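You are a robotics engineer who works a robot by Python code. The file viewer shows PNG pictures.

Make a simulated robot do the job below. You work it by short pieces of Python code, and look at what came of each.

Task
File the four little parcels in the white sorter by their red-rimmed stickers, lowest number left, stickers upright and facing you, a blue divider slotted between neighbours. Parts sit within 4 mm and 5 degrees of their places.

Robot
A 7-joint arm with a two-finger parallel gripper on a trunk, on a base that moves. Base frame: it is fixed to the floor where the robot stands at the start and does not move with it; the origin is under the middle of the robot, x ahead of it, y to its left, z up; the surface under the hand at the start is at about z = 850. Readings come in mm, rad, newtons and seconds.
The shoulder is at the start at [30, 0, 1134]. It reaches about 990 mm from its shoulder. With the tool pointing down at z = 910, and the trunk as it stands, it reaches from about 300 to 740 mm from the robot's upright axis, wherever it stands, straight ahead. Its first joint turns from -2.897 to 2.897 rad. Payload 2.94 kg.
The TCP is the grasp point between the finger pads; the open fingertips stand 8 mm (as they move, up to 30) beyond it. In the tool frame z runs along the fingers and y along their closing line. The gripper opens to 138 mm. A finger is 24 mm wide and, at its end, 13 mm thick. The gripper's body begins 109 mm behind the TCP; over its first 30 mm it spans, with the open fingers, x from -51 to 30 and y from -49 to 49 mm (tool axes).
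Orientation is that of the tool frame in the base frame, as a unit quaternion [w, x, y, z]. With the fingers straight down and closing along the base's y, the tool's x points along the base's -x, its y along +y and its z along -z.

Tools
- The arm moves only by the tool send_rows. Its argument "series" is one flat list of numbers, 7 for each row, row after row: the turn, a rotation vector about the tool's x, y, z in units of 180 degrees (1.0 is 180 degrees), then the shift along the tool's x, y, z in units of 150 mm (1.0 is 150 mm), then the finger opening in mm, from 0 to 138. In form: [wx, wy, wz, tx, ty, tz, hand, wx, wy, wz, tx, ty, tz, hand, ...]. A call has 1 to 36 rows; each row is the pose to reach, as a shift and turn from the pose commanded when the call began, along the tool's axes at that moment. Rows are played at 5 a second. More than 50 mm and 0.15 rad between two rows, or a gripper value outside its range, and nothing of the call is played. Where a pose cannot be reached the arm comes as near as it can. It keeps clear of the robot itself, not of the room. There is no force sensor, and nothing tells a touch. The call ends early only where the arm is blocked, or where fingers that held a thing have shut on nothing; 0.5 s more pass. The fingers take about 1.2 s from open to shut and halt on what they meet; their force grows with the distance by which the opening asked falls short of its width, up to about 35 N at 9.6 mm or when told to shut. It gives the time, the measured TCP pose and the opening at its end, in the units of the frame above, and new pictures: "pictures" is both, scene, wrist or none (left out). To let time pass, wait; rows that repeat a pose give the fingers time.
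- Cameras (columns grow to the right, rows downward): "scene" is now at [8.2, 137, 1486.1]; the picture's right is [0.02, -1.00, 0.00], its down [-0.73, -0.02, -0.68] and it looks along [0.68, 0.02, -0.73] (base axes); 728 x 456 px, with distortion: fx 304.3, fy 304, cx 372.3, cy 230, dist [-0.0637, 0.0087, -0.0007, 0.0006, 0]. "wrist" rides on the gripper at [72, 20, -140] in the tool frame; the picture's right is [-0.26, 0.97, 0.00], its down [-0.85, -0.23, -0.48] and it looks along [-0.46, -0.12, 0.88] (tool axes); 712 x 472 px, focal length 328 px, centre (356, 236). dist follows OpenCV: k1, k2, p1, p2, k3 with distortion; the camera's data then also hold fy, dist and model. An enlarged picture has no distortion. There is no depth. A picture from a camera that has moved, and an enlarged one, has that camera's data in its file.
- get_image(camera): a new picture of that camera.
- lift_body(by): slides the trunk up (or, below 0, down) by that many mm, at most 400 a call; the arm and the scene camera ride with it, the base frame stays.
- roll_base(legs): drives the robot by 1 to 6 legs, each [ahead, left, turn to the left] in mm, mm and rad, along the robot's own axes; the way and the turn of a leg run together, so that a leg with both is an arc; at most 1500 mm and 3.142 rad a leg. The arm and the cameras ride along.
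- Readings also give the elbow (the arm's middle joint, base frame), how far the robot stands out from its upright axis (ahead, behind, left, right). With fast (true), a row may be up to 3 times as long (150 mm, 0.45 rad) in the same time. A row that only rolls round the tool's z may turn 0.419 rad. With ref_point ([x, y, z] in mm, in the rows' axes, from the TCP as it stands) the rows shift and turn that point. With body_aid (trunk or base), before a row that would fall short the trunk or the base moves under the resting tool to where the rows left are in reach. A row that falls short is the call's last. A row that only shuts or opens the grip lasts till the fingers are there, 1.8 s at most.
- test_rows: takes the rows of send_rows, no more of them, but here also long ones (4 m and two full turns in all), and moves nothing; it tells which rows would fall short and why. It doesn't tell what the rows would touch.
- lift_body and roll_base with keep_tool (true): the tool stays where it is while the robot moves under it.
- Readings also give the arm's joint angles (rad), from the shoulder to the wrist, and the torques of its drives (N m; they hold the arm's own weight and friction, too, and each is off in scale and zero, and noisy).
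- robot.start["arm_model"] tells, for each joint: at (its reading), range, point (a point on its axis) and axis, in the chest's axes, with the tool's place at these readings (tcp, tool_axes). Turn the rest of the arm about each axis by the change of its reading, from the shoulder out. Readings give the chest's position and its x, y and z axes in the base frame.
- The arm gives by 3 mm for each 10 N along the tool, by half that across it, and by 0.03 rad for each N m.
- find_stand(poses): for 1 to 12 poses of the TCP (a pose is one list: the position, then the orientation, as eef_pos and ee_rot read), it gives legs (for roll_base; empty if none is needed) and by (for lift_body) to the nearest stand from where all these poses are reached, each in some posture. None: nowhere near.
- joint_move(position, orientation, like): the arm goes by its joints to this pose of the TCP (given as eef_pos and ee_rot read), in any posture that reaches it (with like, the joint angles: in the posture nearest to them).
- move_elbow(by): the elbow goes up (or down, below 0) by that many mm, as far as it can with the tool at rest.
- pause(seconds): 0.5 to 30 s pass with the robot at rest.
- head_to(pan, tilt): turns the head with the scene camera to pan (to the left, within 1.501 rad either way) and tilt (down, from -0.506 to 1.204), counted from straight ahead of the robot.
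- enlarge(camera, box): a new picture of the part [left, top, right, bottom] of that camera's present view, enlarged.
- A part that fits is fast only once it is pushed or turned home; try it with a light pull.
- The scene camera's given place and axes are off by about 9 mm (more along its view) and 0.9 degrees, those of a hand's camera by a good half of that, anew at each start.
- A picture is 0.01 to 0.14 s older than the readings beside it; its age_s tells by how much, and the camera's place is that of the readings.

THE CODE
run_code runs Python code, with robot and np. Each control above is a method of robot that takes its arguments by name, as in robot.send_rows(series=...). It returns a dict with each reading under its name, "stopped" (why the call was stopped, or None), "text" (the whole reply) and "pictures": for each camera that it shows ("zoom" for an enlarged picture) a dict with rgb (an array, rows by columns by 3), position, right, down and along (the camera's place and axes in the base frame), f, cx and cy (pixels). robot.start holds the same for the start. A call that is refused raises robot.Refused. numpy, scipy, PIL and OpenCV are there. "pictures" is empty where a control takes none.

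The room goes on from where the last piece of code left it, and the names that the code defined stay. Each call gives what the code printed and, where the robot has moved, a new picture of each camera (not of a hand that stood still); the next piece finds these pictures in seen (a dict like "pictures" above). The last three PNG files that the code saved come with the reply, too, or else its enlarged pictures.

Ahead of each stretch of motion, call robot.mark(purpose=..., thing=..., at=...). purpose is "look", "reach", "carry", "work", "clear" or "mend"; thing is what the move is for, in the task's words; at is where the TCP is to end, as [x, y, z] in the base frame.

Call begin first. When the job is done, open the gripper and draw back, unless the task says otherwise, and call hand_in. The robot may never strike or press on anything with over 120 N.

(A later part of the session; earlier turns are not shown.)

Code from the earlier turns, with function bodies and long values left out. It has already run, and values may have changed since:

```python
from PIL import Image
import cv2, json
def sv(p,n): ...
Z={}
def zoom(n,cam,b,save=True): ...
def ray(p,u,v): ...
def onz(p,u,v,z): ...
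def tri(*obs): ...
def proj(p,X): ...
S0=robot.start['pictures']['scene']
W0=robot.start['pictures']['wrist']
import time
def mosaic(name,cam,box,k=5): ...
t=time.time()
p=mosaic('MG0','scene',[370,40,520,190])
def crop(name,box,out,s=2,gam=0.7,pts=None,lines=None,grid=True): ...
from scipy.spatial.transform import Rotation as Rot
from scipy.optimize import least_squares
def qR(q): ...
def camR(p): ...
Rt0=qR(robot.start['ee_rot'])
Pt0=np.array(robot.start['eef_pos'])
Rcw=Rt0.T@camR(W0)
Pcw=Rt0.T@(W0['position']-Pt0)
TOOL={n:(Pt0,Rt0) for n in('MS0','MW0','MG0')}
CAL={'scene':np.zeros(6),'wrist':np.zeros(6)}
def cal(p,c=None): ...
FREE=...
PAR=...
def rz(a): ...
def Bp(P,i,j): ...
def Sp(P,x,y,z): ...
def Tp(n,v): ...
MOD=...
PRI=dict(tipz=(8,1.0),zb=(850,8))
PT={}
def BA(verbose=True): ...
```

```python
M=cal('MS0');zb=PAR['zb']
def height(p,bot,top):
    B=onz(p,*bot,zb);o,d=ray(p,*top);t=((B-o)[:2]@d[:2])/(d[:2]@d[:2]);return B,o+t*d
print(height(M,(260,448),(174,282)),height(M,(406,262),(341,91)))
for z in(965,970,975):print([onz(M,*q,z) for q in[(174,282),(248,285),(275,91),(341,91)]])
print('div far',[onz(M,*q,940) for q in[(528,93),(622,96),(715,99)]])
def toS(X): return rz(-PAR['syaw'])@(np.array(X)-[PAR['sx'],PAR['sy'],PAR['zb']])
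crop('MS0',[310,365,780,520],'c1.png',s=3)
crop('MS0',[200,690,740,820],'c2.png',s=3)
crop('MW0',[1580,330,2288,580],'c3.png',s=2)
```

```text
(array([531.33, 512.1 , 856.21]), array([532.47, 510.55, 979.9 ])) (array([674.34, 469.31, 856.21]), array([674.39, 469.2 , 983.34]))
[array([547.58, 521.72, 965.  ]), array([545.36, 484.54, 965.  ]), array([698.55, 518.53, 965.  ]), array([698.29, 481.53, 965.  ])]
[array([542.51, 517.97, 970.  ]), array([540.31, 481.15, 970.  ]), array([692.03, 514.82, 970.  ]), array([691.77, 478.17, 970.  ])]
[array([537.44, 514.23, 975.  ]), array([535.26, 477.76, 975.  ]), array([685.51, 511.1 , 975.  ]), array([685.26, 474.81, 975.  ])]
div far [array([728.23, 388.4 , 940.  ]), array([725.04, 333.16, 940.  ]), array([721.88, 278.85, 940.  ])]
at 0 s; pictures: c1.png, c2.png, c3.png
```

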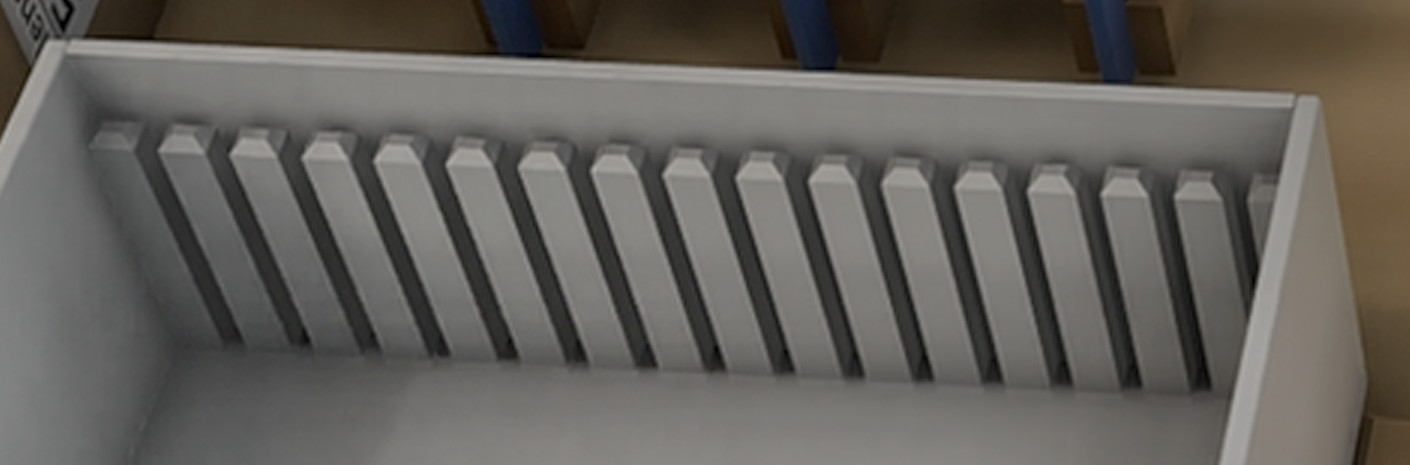

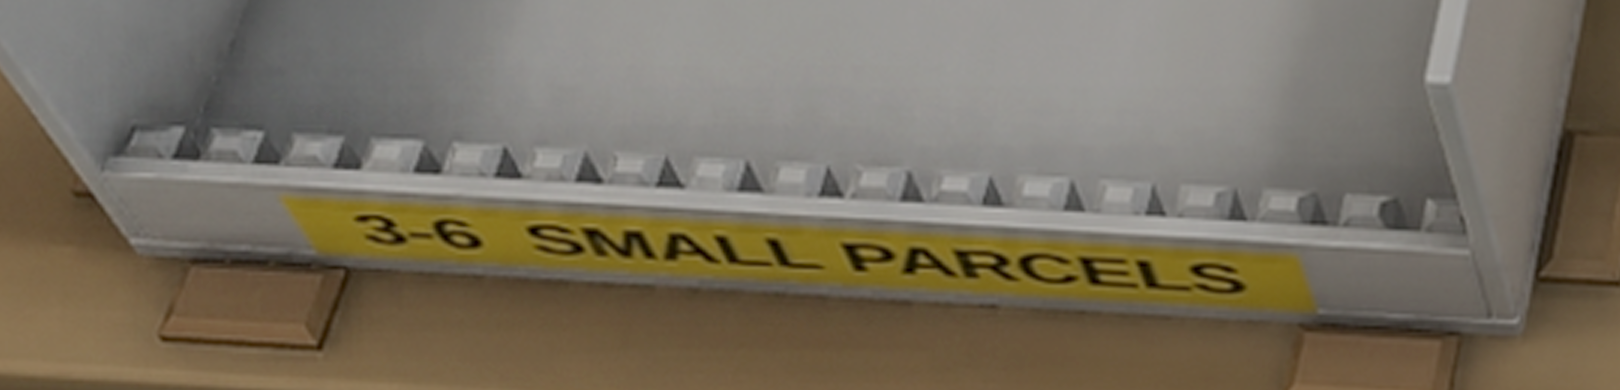

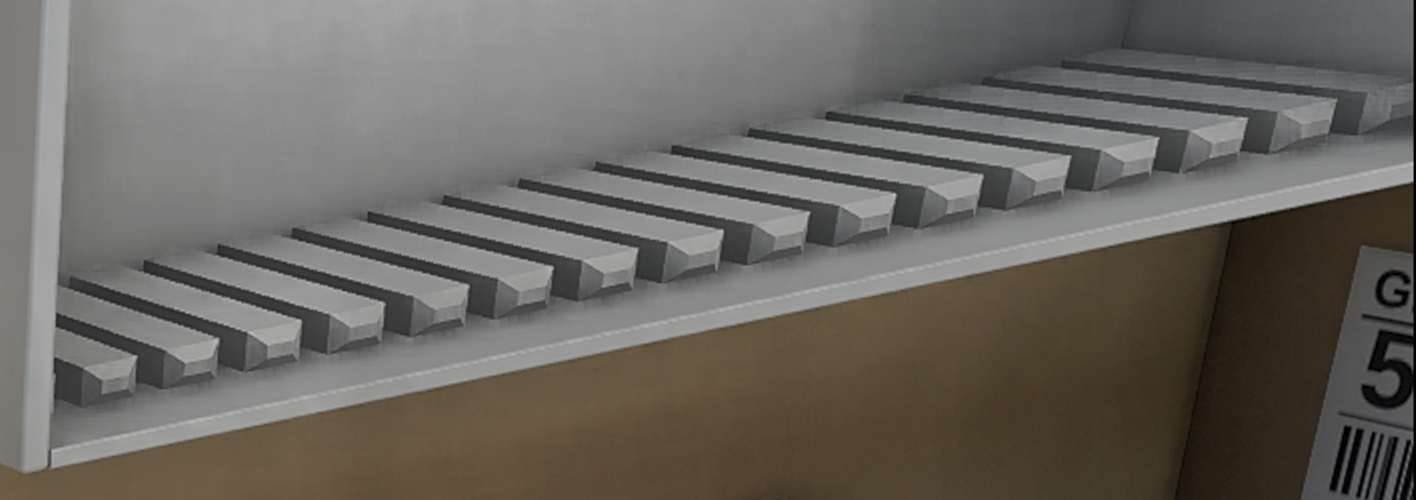

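```python
D0=np.diag([-1.,1,-1])
def Ry(psi): return rz(psi)@D0
CMD=dict(p=Pt0.copy(),R=Rt0.copy(),psi=0.0,g=138.)
LAST=robot.start
def torows(poses):
    out=[]
    for p,R,g in poses:
        out+=list(Rot.from_matrix(CMD['R'].T@R).as_rotvec()/np.pi)+list(CMD['R'].T@(p-CMD['p'])/150)+[float(g)]
    return [float(v) for v in out]
def plan(wps,psi=None,g=None,v=38,rad=45,rspan=(0,1),gspan=(0,0.7),nmin=3,tilt=None):
    P=[CMD['p']]+[np.array(w,float) for w in wps]
    pts=[P[0]]
    rads=rad if hasattr(rad,'__len__') else [rad]*len(P)
    for i in range(1,len(P)-1):
        a,b,c=P[i-1],P[i],P[i+1];la=np.linalg.norm(a-b);lc=np.linalg.norm(c-b)
        A=b+(a-b)/la*min(rads[i-1],la*(0.5 if i>1 else 1));C=b+(c-b)/lc*min(rads[i-1],lc*(0.5 if i<len(P)-2 else 1))
        pts+=[(1-t)**2*A+2*t*(1-t)*b+t*t*C for t in np.linspace(0,1,15)]
    pts=np.array(pts+[P[-1]]);s=np.r_[0,np.cumsum(np.linalg.norm(np.diff(pts,axis=0),axis=1))];L=s[-1]
    psi=CMD['psi'] if psi is None else psi;g=CMD['g'] if g is None else g
    t0=Rot.from_matrix(Ry(CMD['psi']).T@CMD['R']).as_rotvec();t1=t0 if tilt is None else np.array(tilt)
    for n in range(nmin,80):
        t=(np.arange(n)+0.5)/n;ramp=min(0.5,3/n)
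        w=np.minimum(1,np.minimum(t,1-t)/ramp);u=np.cumsum(w)/w.sum()
        poses=[]
        for x in u:
            p=np.array([np.interp(x*L,s,pts[:,k]) for k in range(3)])
            a=np.clip((x-rspan[0])/(rspan[1]-rspan[0]),0,1);b=np.clip((x-gspan[0])/(gspan[1]-gspan[0]),0,1)
            poses.append((p,Ry(CMD['psi']+a*(psi-CMD['psi']))@Rot.from_rotvec(t0+a*(t1-t0)).as_matrix(),CMD['g']+b*(g-CMD['g'])))
        al=[(CMD['p'],CMD['R'],0)]+poses
        if max(np.linalg.norm(b[0]-a[0]) for a,b in zip(al,al[1:]))<=v and max(Rot.from_matrix(a[1].T@b[1]).magnitude() for a,b in zip(al,al[1:]))<=0.145: break
    return poses,psi
def report(r):
    R=qR(r['ee_rot'])
    print('t',r['t'],'stop',r['stopped'],'pos',r['eef_pos'],'err',np.array(r['eef_pos'])-CMD['p'],'rot err deg',np.degrees(Rot.from_matrix(R@CMD['R'].T).as_rotvec()),'open',r['opening'])
    print('  q',r['joint angles'],'tau',r['joint torques'],'chest',r['chest position'])
def go(wps,test=False,**k):
    global LAST
    poses,psi=plan(wps,**k)
    if test: print(len(poses),robot.test_rows(series=torows(poses))['text']);return
    r=robot.send_rows(series=torows(poses));LAST=r
    CMD.update(p=poses[-1][0],R=poses[-1][1],g=poses[-1][2],psi=psi)
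    print(len(poses),'rows');report(r)
    if r['stopped']: print(r['text']);raise RuntimeError('stopped')
    return r
go([[641,95,1040]],psi=np.pi-0.059,g=30,tilt=[0,0,0],test=True)
```

```text
25 every row is in reach
at 0 s; pictures: scene, wrist
```

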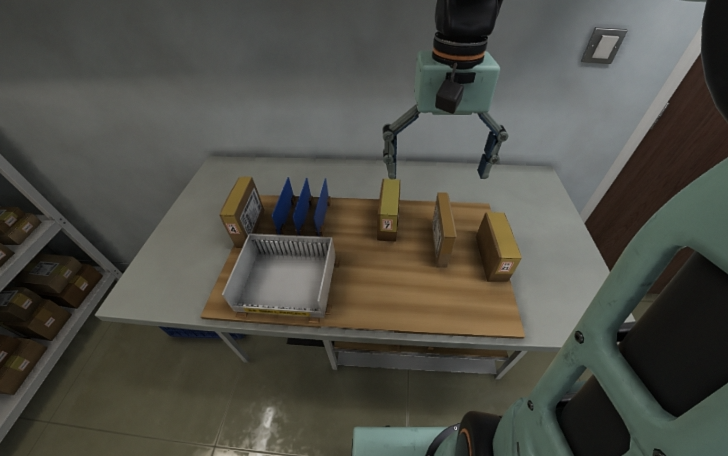

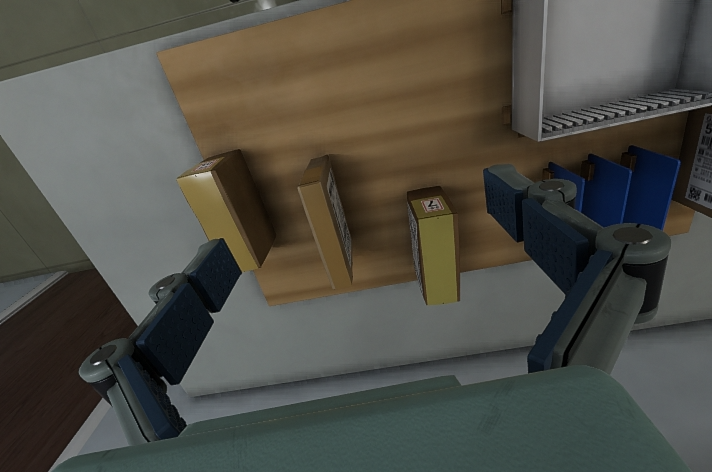

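```python
robot.mark(purpose='reach',thing='blue divider',at=[641,284,935])
go([[641,95,1040]],psi=np.pi-0.059,g=30,tilt=[0,0,0])
def snap(name,cam,box,k):
    p=mosaic(name,cam,box,k);TOOL[name]=(np.array(LAST['eef_pos']),qR(LAST['ee_rot']))
    im=(255*(p['rgb']/255.)**0.75).astype(np.uint8);Image.fromarray(im).save(name+'.jpg',quality=93);print(name,im.shape);return p
```

```text
25 rows
t 5.3 stop None pos [642.6, 97.2, 1040.2] err [1.6 2.2 0.2] rot err deg [ 0.12  0.11 -0.06] open 29.4
  q [0.175, 0.846, 0.665, 1.072, -0.489, 1.37, -2.669] tau [-0.37, -21.13, 4.87, -7.07, 0.01, -0.15, -0.09] chest [-0.5, -1.0, 1134.4]
at 5 s; pictures: scene, wrist
```

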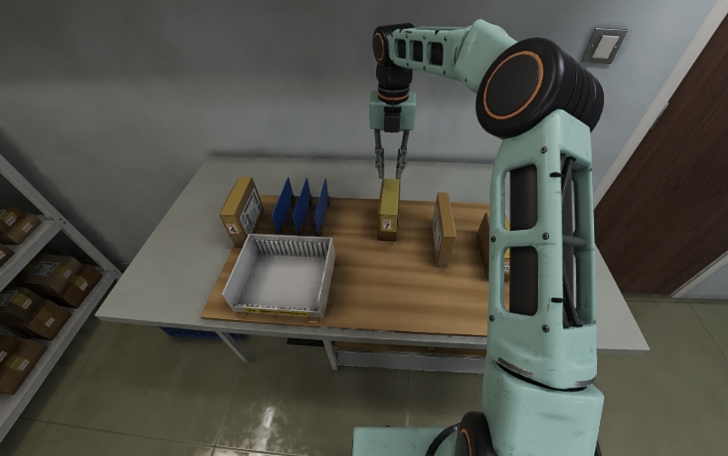

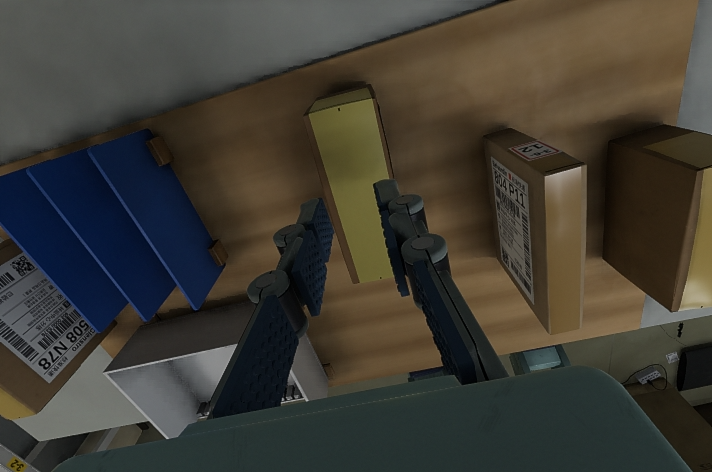

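```python
snap('MW1','wrist',[0,0,712,440],3)
snap('MG1','scene',[335,105,457,185],6)
p=zoom('st','wrist',[490,115,590,185],False);p['cam']='wrist';q=cal(p)
quad=proj(q,np.array([[610,-58,985],[610,-16,985],[610,-16,885],[610,-58,885.]]))
H=cv2.getPerspectiveTransform(np.float32(quad),np.float32([[0,0],[252,0],[252,600],[0,600]]))
Image.fromarray(cv2.warpPerspective(np.asarray(p['rgb']).astype(np.uint8),H,(252,600),flags=cv2.INTER_CUBIC)).save('st.png')
crop('MG1',[0,0,760,500],'c1.png',s=2)
w=Z['MW1'];print(TOOL['MW1'][1].T@(w['position']-TOOL['MW1'][0]))
```

```text
MW1 (1320, 2136, 3)
MG1 (490, 751, 3)
[  71.94   21.34 -140.39]
at 5 s; pictures: st.png, c1.png
```

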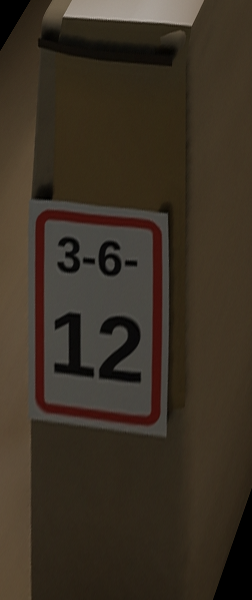

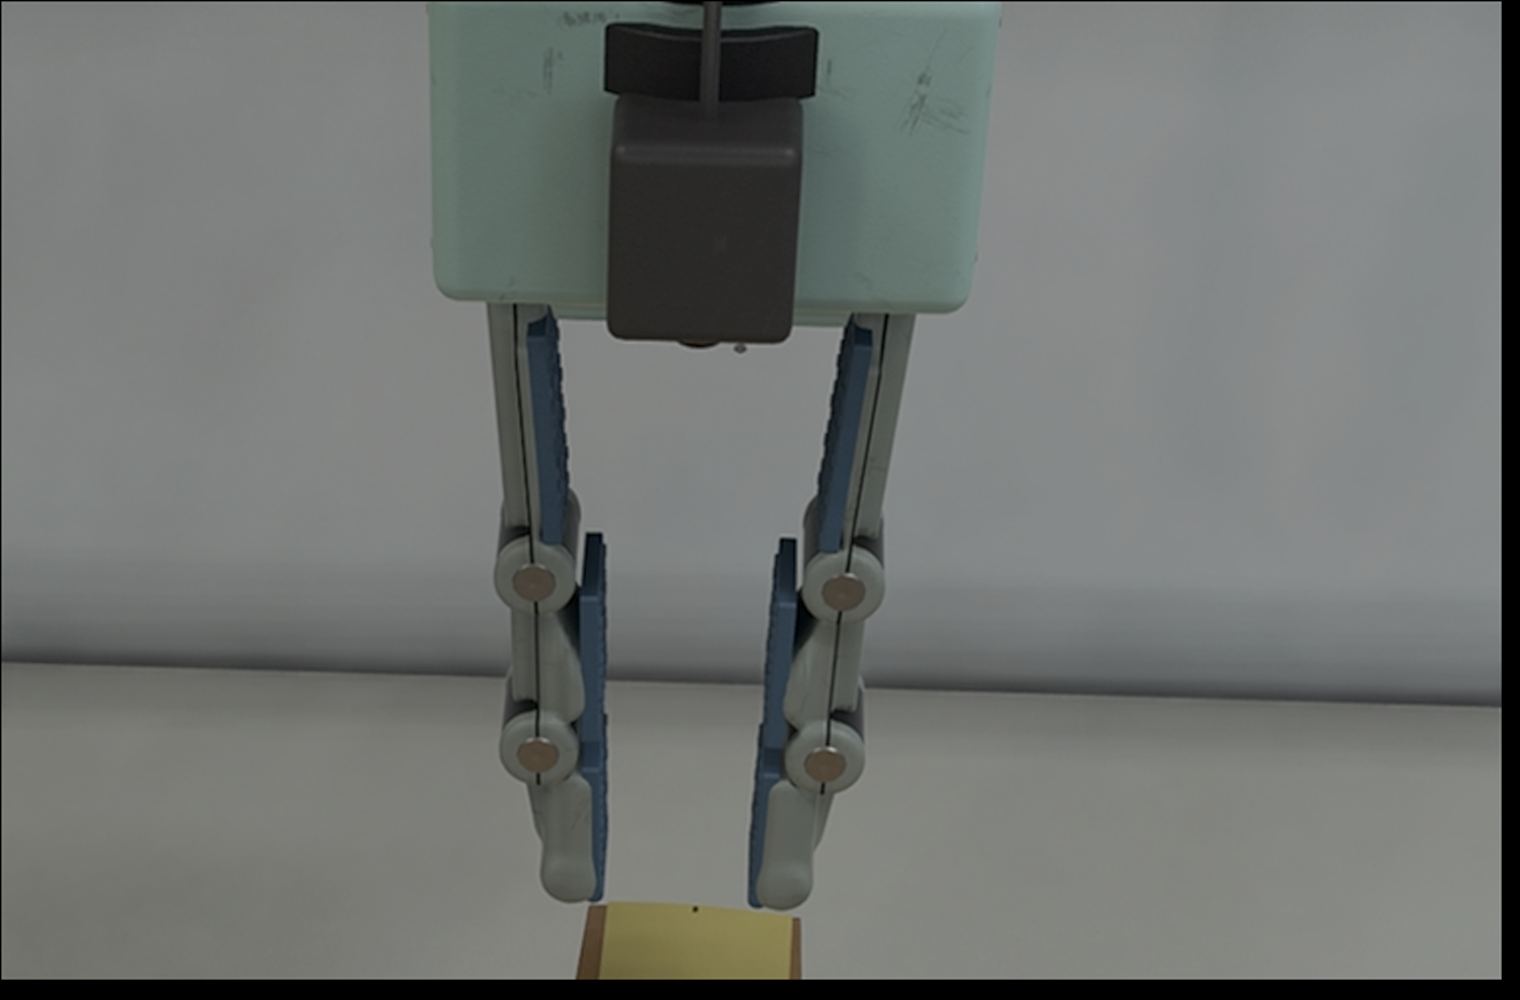

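View /workdir/runs/start0/MW1.jpg

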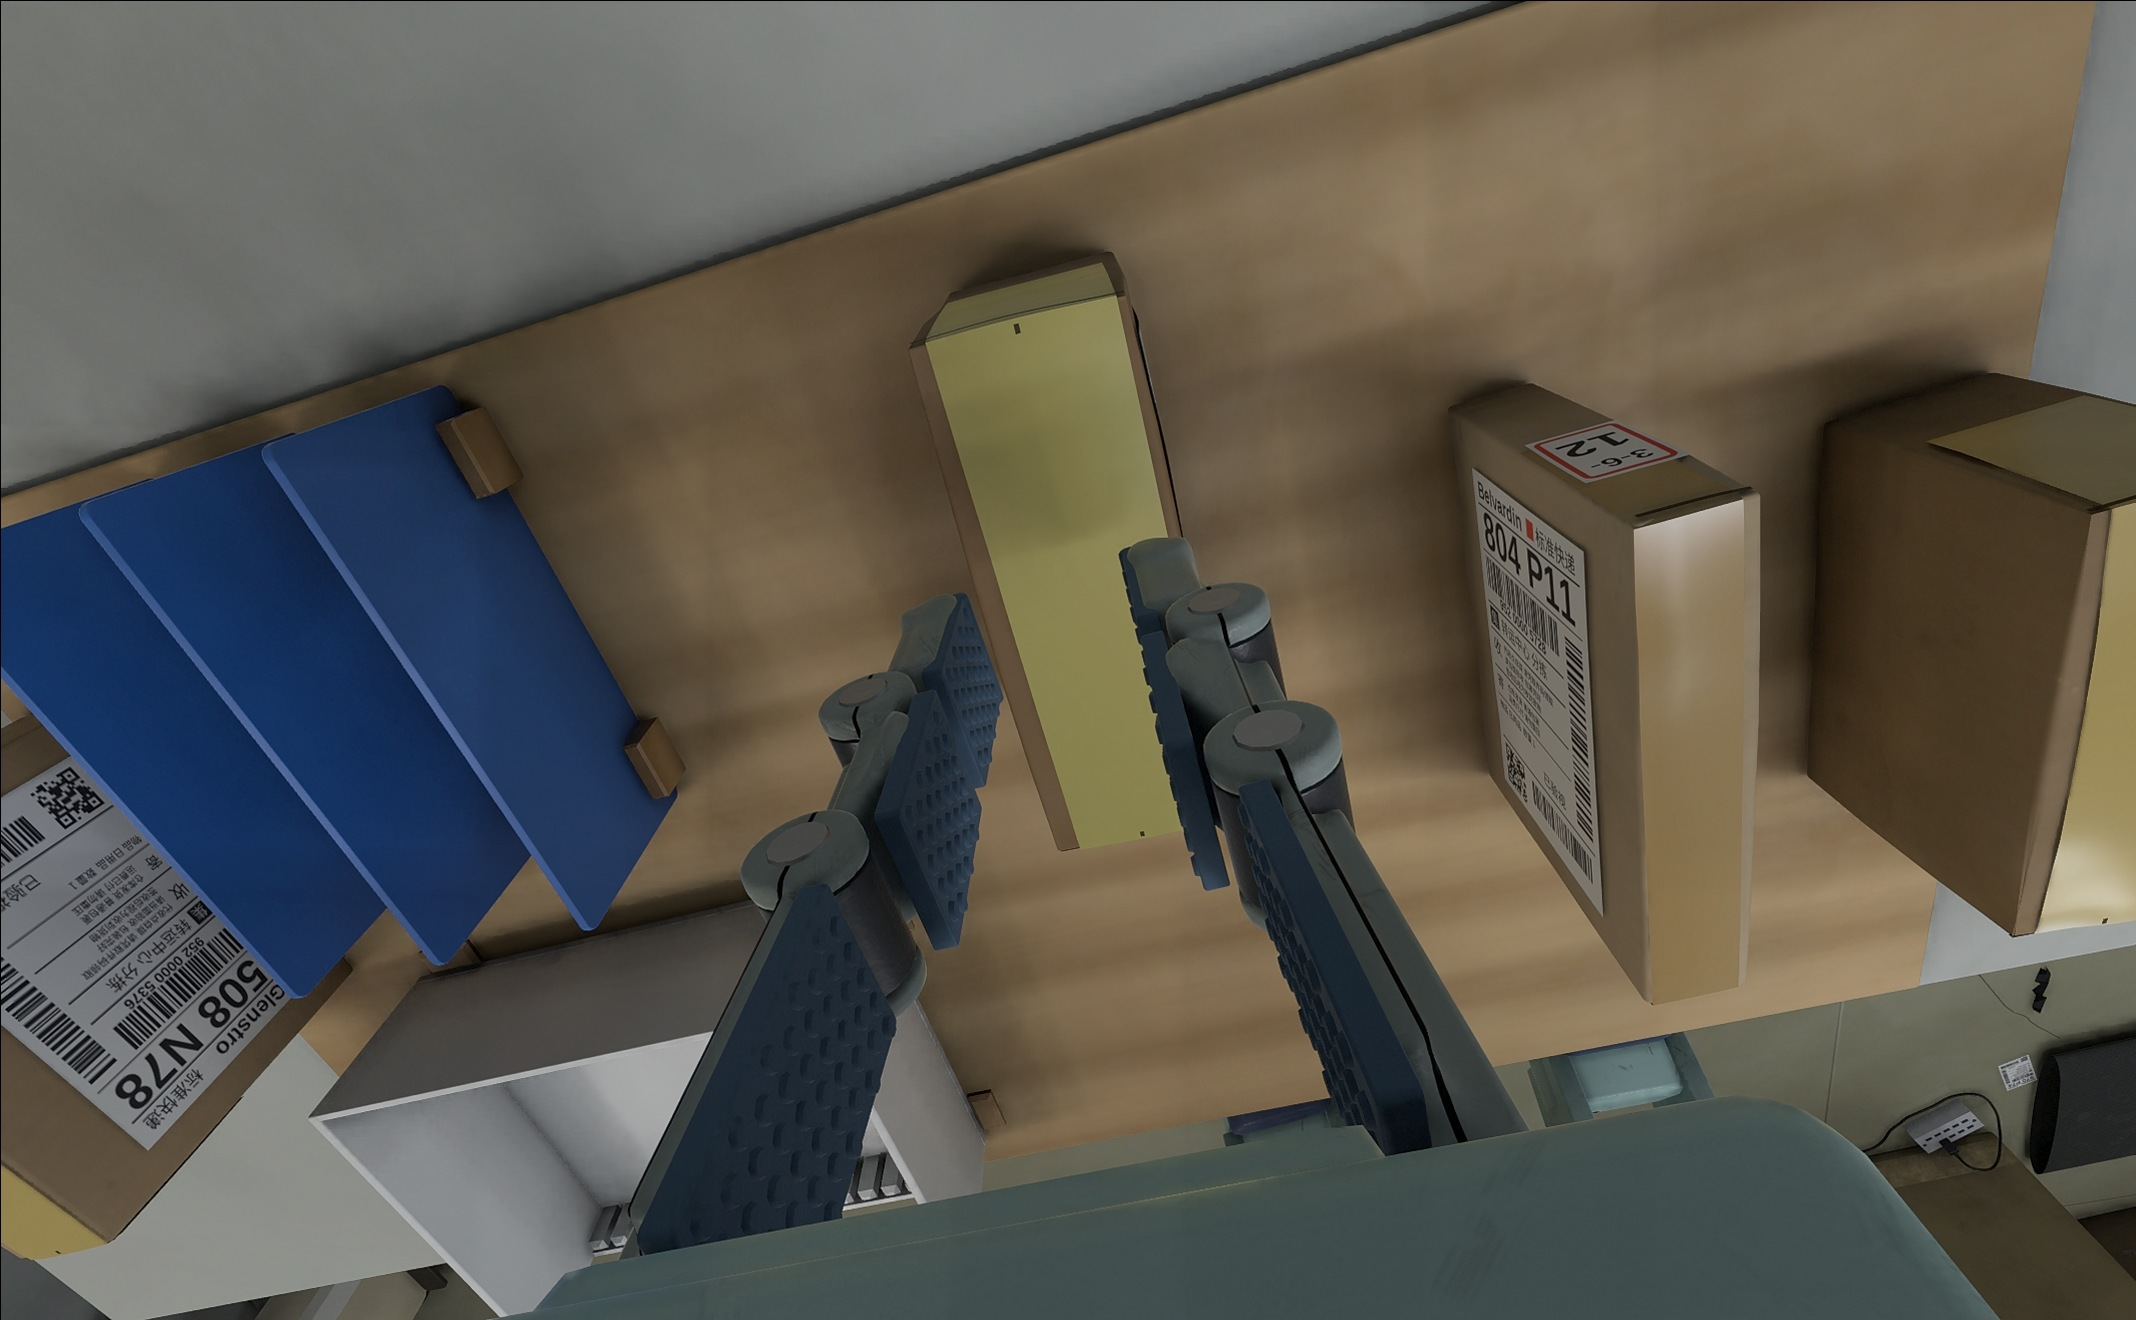

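```python
print(LAST['robot x, y, heading'],LAST['chest position'])
R1=LAST
r=robot.roll_base(legs=[[0,186,0]]);LAST=r;print(r['text'])
```

```text
[-0.6, -0.2, 0.0] [-0.5, -1.0, 1134.4]
t: 7.7
eef_pos: [642.2, 281.8, 1040.6]
ee_rot: [-0.002, 1.0, -0.028, 0.0]
opening: 29.4
joint angles: [0.176, 0.845, 0.667, 1.075, -0.489, 1.368, -2.676]
joint torques: [0.1, -21.07, 5.36, -6.87, 0.18, -0.15, -0.16]
elbow: [316.4, 156.3, 1352.1]
trunk travel left (down, up): [-355.0, 99.0]
robot x, y, heading: [-0.7, 184.9, -0.008]
stands out: [738.0, 283.0, 283.0, 283.0]
chest position: [-0.6, 185.5, 1134.5]
chest axes: [[1.0, -0.0015, 0.0], [0.0015, 1.0, 0.0003], [0.0, -0.0003, 1.0]]
head pan, tilt: [0.024, 0.824]
at 8 s; pictures: scene, wrist
```

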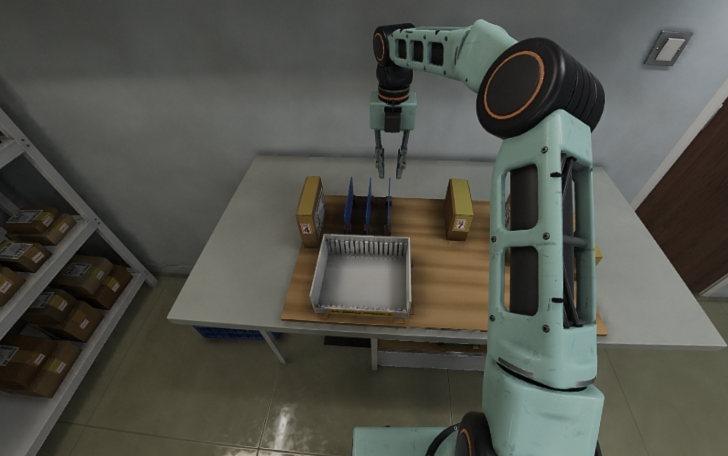

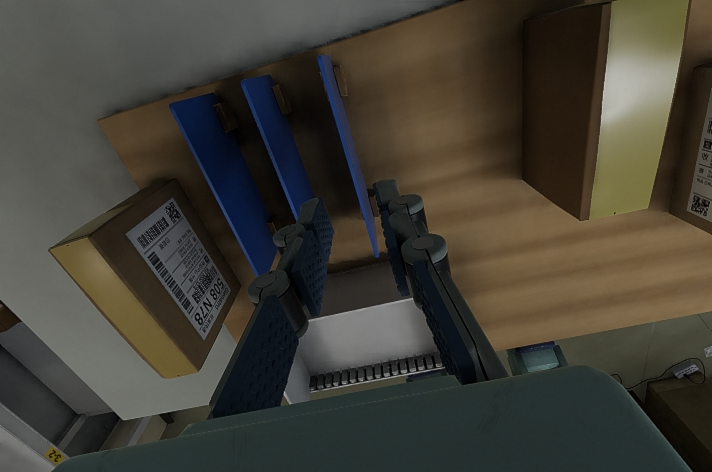

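```python
snap('MW2','wrist',[0,0,712,440],3)
snap('MS2','scene',[275,135,480,330],6)
w=Z['MW2'];print(TOOL['MW2'][1].T@(w['position']-TOOL['MW2'][0]))
for n in('MW0','MW1','MW2'): print(np.degrees(Rot.from_matrix(TOOL[n][1].T@camR(Z[n])@Rcw.T).as_rotvec()),Z[n]['position'])
for n in('MS0','MG1','MS2'): print(Z[n]['position'],np.degrees(Rot.from_matrix(camR(Z[n])@camR(S0).T).as_rotvec()))
```

```text
MW2 (1320, 2136, 3)
MS2 (1187, 1255, 3)
[  71.45   21.88 -140.1 ]
[0. 0. 0.] [ 356.9   47.3 1324.7]
[0.15 0.16 0.15] [ 713.4   71.3 1180.4]
[0.06 0.13 0.3 ] [ 712.3  255.4 1180.6]
[   8.2  137.  1486.1] [0. 0. 0.]
[   8.1  137.  1486.1] [ 0. -0. -0.]
[   8.4  323.4 1486.1] [ 0.02  0.   -0.09]
at 8 s; pictures: 073_zoom.png, 074_zoom.png, 075_zoom.png
```

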